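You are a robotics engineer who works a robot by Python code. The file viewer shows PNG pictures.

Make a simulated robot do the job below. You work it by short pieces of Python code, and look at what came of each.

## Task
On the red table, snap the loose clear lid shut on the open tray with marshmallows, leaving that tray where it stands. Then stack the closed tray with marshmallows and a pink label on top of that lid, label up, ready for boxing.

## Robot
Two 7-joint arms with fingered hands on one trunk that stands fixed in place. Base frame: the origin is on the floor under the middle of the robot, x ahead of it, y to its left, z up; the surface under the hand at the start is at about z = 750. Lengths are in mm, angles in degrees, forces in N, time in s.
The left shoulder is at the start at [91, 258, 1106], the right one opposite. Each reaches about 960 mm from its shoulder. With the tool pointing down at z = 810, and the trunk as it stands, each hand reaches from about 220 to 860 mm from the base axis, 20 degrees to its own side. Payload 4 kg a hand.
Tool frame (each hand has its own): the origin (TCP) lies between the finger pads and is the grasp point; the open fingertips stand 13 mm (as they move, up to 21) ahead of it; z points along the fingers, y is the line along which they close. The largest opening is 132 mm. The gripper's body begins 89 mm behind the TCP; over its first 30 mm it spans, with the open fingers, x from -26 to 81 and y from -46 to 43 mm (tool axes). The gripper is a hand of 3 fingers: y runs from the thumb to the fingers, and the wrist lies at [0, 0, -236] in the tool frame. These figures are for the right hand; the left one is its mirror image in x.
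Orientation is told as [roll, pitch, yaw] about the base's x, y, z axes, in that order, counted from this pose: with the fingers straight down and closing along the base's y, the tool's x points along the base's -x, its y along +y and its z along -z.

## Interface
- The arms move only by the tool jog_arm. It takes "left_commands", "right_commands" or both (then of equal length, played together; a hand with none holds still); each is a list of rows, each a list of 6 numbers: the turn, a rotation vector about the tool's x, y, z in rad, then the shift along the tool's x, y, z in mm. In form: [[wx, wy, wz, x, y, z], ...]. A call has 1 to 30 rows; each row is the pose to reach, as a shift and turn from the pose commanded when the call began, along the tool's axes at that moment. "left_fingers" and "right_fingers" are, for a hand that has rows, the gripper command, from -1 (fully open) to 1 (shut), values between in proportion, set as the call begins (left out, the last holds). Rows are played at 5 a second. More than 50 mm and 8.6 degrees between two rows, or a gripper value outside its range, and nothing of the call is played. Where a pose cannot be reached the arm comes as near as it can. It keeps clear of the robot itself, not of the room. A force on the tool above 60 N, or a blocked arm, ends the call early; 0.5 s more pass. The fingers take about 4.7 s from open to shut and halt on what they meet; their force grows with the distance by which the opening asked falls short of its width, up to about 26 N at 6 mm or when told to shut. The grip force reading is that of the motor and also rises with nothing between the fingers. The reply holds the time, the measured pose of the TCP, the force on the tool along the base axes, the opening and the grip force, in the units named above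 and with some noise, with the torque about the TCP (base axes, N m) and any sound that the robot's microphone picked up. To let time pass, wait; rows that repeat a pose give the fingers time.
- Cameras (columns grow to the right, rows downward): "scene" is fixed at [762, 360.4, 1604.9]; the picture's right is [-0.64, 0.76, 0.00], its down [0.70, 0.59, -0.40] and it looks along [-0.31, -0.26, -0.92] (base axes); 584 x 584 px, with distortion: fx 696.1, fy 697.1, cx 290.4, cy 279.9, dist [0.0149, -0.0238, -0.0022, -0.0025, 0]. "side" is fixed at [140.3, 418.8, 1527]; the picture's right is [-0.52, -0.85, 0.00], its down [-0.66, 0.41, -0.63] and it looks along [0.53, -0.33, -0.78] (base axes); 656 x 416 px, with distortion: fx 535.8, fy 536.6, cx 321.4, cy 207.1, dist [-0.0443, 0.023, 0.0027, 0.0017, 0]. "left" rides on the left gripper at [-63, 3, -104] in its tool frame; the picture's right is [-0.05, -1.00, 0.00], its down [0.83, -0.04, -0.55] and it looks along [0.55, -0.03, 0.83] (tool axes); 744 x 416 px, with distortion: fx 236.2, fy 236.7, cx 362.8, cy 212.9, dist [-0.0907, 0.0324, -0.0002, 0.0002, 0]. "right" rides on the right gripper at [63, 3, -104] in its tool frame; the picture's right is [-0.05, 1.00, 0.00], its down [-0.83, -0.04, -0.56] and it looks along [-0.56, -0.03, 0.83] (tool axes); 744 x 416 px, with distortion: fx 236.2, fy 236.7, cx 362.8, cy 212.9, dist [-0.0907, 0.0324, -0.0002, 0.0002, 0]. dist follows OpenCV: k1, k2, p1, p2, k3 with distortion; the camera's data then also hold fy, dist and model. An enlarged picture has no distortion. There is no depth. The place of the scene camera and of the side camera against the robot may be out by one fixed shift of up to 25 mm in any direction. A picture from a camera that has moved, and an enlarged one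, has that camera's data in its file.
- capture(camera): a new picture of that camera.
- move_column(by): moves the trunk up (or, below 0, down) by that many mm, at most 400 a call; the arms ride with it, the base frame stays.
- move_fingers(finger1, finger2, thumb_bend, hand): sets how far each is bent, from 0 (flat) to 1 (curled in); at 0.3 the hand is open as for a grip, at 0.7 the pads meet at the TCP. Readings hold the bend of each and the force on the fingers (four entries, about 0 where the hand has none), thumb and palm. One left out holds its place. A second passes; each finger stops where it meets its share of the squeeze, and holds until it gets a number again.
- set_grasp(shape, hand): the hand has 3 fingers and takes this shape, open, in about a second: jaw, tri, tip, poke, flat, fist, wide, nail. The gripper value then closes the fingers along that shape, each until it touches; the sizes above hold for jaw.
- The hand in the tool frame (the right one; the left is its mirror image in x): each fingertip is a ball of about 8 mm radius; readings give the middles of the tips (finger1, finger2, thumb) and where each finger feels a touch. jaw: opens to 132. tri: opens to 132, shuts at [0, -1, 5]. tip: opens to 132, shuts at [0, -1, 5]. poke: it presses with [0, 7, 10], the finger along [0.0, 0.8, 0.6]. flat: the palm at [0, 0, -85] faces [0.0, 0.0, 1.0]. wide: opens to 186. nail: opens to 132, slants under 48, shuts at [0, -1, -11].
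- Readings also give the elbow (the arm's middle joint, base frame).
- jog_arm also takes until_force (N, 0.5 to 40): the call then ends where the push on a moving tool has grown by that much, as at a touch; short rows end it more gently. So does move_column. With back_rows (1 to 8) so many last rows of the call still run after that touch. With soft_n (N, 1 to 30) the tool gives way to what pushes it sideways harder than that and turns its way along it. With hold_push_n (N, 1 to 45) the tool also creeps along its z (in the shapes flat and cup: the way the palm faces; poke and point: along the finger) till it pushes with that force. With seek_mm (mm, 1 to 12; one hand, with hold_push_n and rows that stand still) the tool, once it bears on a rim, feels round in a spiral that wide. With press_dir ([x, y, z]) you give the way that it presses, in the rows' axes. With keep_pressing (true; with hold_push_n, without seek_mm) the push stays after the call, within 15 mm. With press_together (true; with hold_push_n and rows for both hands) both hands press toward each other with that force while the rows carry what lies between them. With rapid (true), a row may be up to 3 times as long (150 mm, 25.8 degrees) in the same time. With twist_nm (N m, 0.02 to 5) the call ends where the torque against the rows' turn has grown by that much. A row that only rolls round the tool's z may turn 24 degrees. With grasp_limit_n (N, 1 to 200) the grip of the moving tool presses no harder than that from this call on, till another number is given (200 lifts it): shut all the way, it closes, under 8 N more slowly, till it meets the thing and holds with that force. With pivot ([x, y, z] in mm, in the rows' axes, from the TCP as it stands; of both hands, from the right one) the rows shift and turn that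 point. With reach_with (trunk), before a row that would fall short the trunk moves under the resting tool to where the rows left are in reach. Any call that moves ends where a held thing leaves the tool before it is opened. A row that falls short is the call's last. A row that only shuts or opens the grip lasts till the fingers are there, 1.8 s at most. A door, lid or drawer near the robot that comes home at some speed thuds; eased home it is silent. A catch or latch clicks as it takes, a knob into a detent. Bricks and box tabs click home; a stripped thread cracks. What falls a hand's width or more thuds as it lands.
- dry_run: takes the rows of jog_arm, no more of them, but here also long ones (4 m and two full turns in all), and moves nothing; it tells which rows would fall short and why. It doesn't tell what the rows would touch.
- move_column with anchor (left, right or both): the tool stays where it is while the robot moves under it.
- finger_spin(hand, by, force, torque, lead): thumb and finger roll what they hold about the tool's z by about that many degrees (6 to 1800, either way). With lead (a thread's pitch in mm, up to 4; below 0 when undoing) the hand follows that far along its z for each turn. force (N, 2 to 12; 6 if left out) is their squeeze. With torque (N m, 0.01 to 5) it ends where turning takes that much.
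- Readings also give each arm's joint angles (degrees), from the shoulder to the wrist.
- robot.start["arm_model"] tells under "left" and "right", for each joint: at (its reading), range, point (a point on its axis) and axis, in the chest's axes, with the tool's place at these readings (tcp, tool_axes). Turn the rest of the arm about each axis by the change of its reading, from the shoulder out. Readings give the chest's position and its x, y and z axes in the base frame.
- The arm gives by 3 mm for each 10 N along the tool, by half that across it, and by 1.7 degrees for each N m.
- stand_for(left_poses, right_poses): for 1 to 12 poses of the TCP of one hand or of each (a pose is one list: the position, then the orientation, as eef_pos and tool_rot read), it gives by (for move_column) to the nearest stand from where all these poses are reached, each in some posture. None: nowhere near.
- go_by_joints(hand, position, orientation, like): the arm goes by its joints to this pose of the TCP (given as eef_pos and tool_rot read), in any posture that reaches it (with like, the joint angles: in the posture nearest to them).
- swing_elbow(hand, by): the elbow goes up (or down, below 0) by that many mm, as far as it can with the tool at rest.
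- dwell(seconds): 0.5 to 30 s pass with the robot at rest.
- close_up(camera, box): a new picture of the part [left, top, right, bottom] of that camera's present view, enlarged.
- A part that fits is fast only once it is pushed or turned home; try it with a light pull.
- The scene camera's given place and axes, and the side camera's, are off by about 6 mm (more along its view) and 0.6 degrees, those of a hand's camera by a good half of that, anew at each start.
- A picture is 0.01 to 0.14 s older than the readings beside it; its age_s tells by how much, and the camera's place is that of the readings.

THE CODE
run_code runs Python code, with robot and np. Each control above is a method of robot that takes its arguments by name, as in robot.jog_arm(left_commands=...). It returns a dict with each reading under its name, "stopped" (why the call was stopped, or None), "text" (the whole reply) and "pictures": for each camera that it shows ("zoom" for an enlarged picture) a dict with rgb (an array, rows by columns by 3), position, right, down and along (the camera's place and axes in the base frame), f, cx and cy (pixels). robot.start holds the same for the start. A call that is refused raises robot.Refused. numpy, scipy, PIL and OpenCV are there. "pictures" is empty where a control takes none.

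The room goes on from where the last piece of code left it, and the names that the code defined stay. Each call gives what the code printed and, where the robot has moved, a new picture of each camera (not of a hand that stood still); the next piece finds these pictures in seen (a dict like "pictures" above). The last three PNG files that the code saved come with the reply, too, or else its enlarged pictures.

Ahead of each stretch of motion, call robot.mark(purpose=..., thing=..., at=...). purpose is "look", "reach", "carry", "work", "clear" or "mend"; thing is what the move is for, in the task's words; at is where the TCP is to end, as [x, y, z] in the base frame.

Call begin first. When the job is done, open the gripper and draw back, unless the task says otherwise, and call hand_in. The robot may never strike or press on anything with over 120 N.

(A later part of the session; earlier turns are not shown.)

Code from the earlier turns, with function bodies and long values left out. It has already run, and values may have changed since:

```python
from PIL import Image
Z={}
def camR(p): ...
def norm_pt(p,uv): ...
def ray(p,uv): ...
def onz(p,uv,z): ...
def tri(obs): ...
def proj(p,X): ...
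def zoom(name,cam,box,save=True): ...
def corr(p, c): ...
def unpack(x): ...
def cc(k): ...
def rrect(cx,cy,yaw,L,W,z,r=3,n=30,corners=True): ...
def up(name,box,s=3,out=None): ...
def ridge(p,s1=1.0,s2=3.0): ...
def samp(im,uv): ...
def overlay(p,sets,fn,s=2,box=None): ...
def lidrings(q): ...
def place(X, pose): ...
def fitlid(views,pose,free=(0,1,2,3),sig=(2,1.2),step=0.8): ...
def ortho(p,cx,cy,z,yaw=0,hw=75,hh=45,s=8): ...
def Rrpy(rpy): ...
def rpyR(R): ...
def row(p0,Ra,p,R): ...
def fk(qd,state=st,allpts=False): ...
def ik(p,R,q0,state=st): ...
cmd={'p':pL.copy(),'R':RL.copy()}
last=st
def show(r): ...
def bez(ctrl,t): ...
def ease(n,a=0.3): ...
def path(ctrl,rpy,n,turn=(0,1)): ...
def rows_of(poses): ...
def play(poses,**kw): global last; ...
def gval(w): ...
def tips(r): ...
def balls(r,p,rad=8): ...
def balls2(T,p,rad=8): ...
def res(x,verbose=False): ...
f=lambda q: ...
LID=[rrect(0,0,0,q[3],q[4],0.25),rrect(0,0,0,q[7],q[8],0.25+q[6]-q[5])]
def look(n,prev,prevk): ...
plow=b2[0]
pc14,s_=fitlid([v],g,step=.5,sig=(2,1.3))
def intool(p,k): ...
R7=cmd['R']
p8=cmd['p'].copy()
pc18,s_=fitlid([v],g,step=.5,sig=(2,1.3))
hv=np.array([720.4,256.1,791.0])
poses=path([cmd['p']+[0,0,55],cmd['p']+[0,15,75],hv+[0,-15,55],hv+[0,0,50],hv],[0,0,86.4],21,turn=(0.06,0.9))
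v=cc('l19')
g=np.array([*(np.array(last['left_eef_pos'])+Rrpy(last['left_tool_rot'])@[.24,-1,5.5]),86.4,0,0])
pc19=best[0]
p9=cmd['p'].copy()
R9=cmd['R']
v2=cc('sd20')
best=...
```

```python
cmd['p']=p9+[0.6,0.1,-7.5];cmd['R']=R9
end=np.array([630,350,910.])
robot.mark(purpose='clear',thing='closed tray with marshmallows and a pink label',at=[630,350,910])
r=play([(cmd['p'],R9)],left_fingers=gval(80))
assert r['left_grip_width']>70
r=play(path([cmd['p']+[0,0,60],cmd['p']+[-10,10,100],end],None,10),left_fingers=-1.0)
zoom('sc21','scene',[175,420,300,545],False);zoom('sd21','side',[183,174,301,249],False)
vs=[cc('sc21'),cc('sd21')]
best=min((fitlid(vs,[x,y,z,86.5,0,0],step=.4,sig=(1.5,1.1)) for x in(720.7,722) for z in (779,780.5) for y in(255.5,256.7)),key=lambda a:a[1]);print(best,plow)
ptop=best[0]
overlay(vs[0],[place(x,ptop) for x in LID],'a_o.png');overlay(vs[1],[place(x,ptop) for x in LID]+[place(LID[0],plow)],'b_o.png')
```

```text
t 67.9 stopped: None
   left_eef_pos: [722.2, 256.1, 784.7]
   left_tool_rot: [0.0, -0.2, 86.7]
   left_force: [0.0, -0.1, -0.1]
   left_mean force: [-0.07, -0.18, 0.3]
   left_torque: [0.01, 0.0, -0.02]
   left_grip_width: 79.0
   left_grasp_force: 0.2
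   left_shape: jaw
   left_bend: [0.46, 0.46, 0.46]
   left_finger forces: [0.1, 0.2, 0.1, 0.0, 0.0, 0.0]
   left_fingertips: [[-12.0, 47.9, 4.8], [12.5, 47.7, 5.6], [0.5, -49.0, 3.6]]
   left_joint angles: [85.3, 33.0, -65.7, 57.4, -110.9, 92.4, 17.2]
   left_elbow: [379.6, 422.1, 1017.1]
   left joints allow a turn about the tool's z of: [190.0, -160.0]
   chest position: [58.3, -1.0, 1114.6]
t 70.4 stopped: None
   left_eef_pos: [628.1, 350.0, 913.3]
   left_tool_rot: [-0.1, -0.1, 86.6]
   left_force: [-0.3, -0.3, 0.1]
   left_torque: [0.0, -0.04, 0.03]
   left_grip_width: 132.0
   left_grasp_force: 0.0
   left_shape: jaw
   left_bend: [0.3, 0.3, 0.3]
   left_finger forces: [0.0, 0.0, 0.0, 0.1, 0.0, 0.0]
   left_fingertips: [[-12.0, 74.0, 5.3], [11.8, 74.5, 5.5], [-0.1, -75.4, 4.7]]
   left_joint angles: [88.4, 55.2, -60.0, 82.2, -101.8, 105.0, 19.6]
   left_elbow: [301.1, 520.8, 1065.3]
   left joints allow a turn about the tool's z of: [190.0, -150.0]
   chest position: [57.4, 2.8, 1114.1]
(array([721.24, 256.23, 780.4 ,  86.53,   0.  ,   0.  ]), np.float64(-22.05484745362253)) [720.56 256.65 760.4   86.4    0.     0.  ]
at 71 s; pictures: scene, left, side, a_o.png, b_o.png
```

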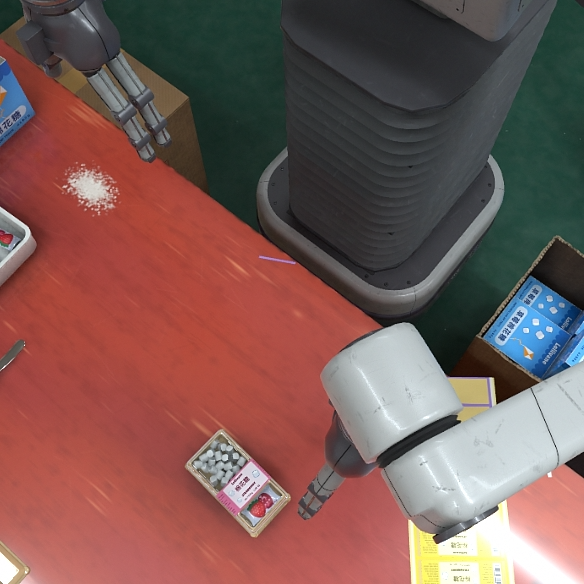

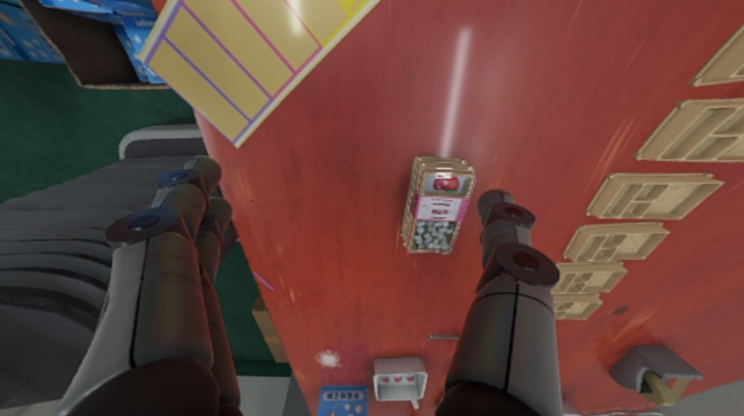

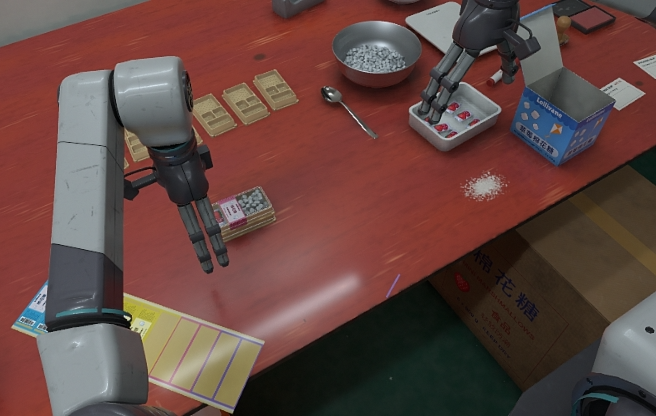

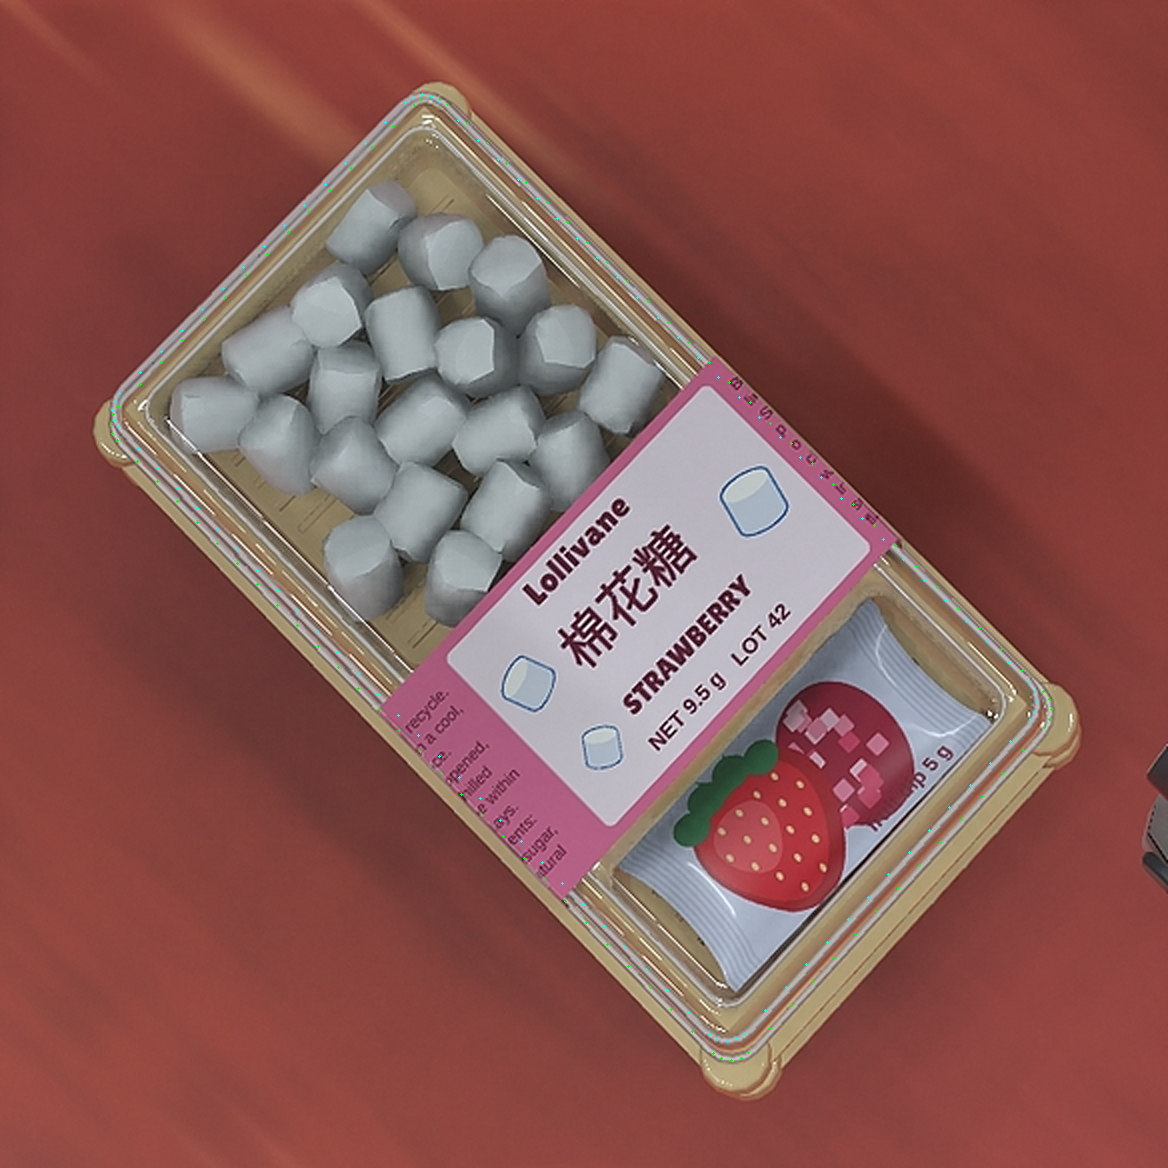

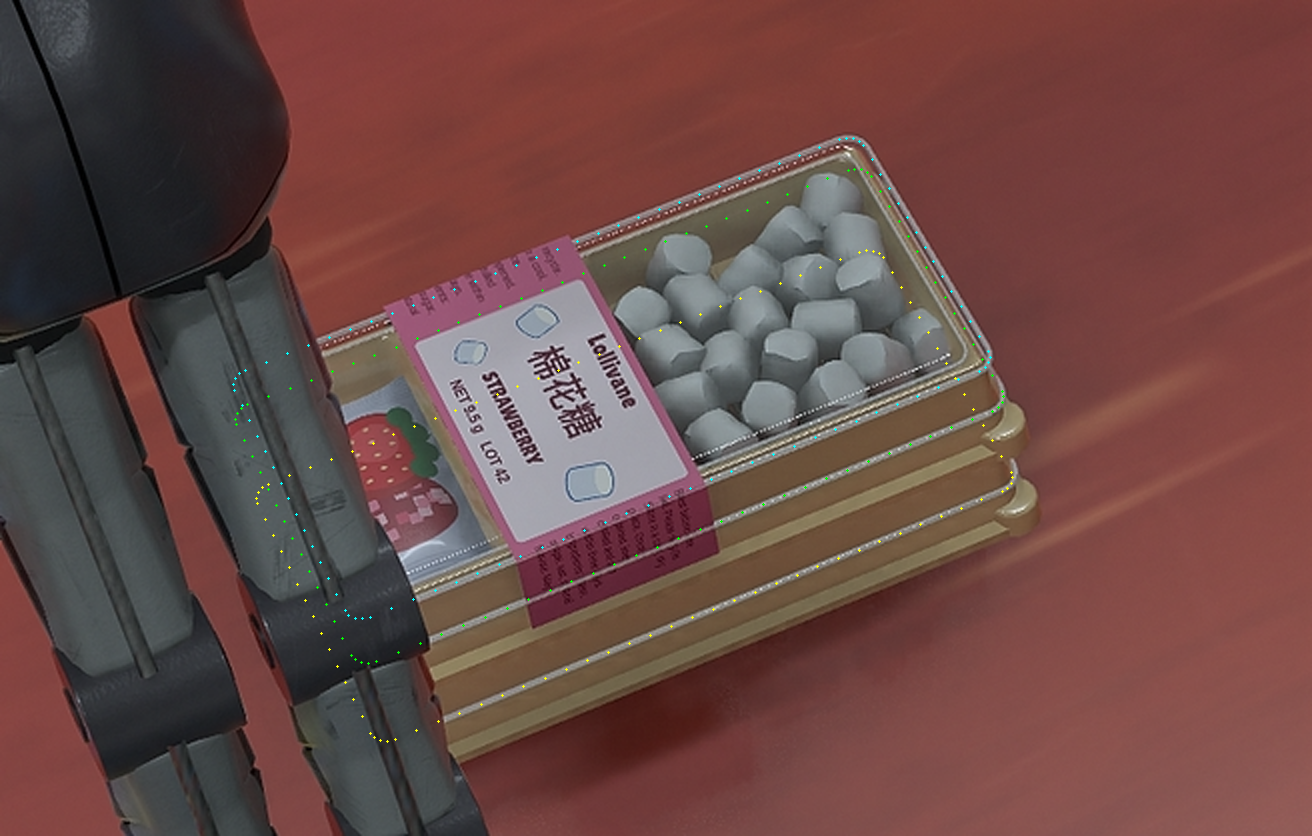

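```python
zoom('l22','left',[340,148,540,260],False);zoom('r22','right',[500,150,640,228],False);zoom('sd22','side',[183,174,301,249],False)
Image.fromarray(Z['l22']['rgb']).resize((1488,834),Image.LANCZOS).save('a_o.png')
Image.fromarray(Z['sd22']['rgb']).resize((1312,836),Image.LANCZOS).save('b_o.png')
print(fitlid([cc('sc21'),cc('sd22')],ptop,free=range(6),step=.3,sig=(1.1,)))
```

```text
(array([721.29, 256.24, 780.38,  86.48,  -0.53,   0.52]), np.float64(-24.296773883070546))
at 76 s; pictures: a_o.png, b_o.png
```

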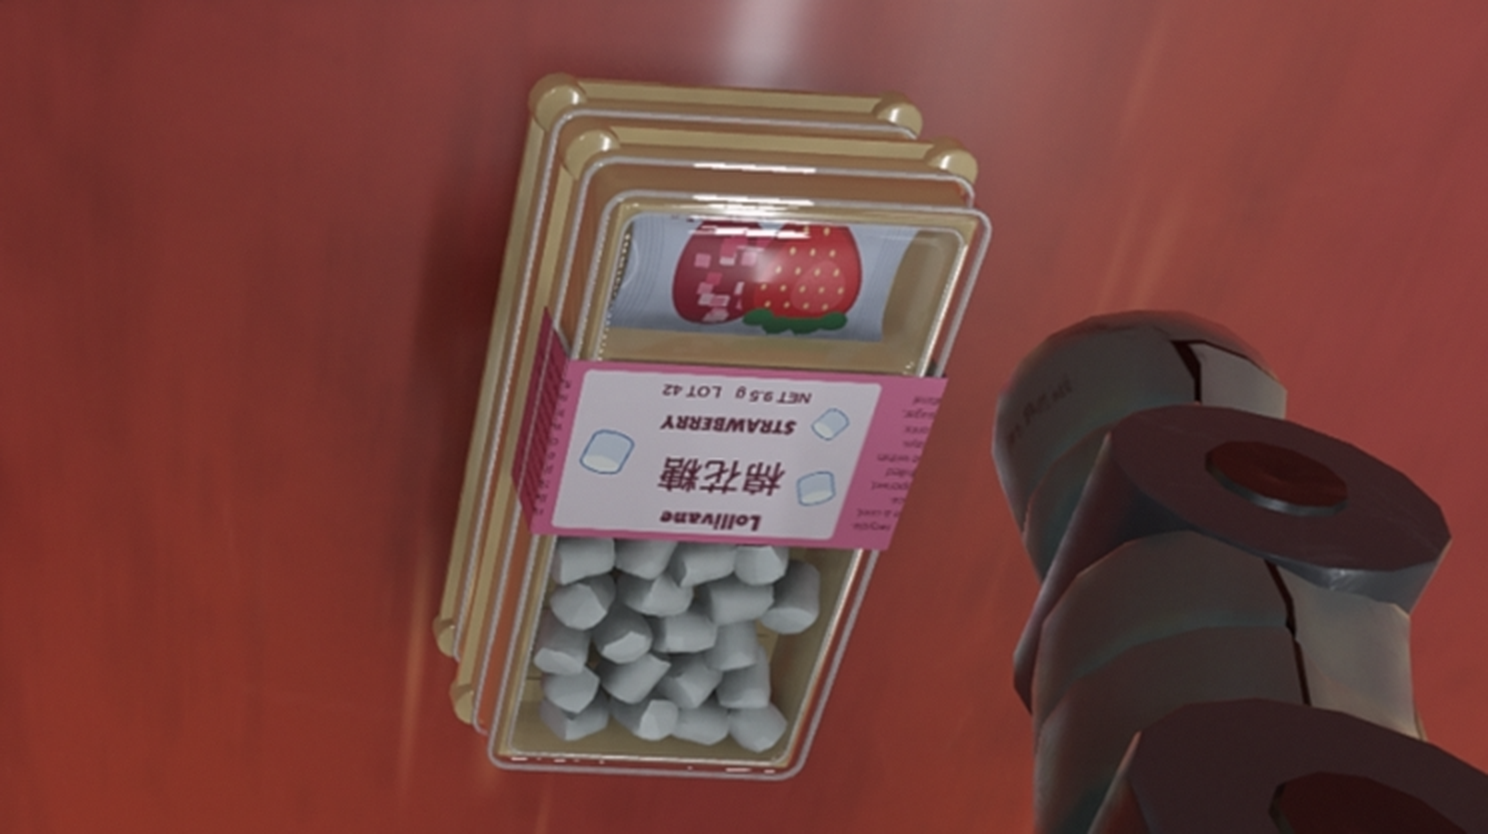

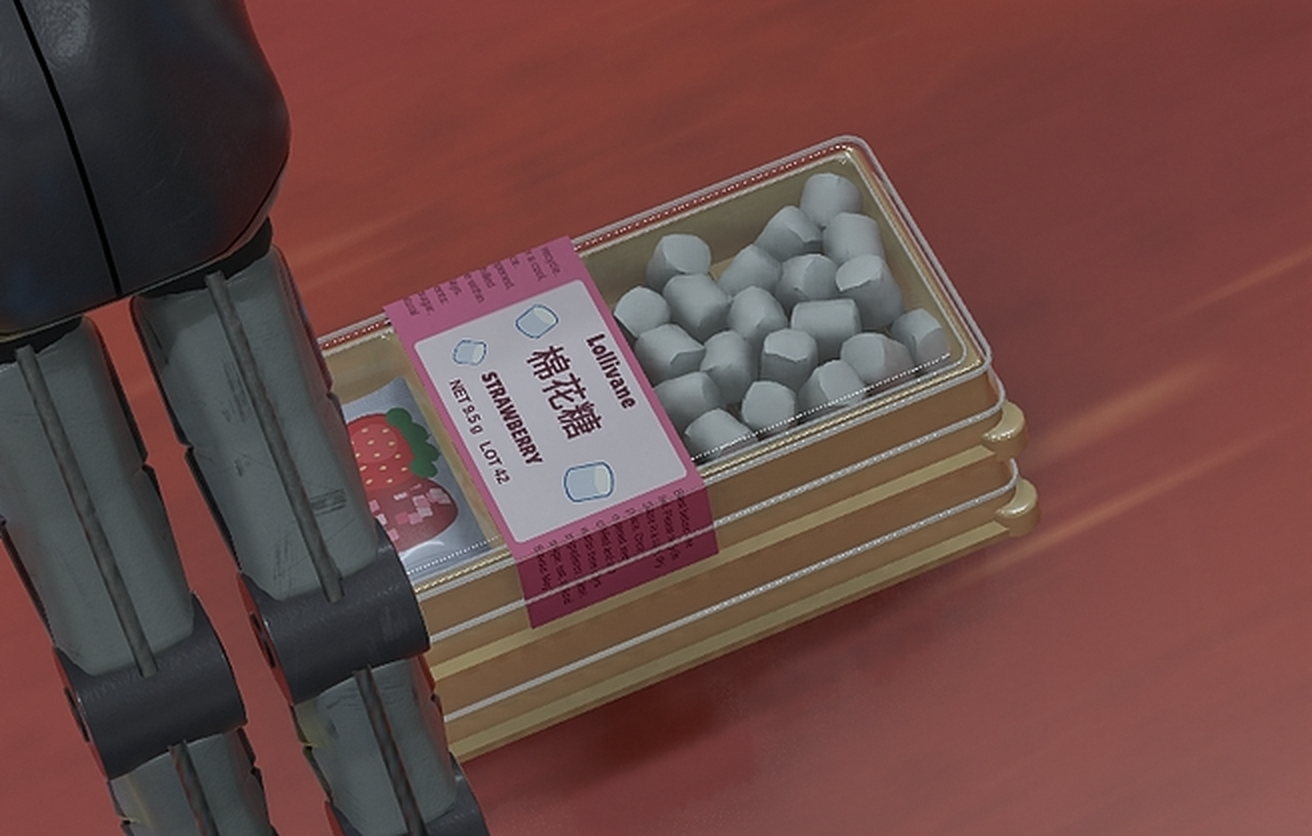

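Request:
hand_in()

```text
Handed in.
```

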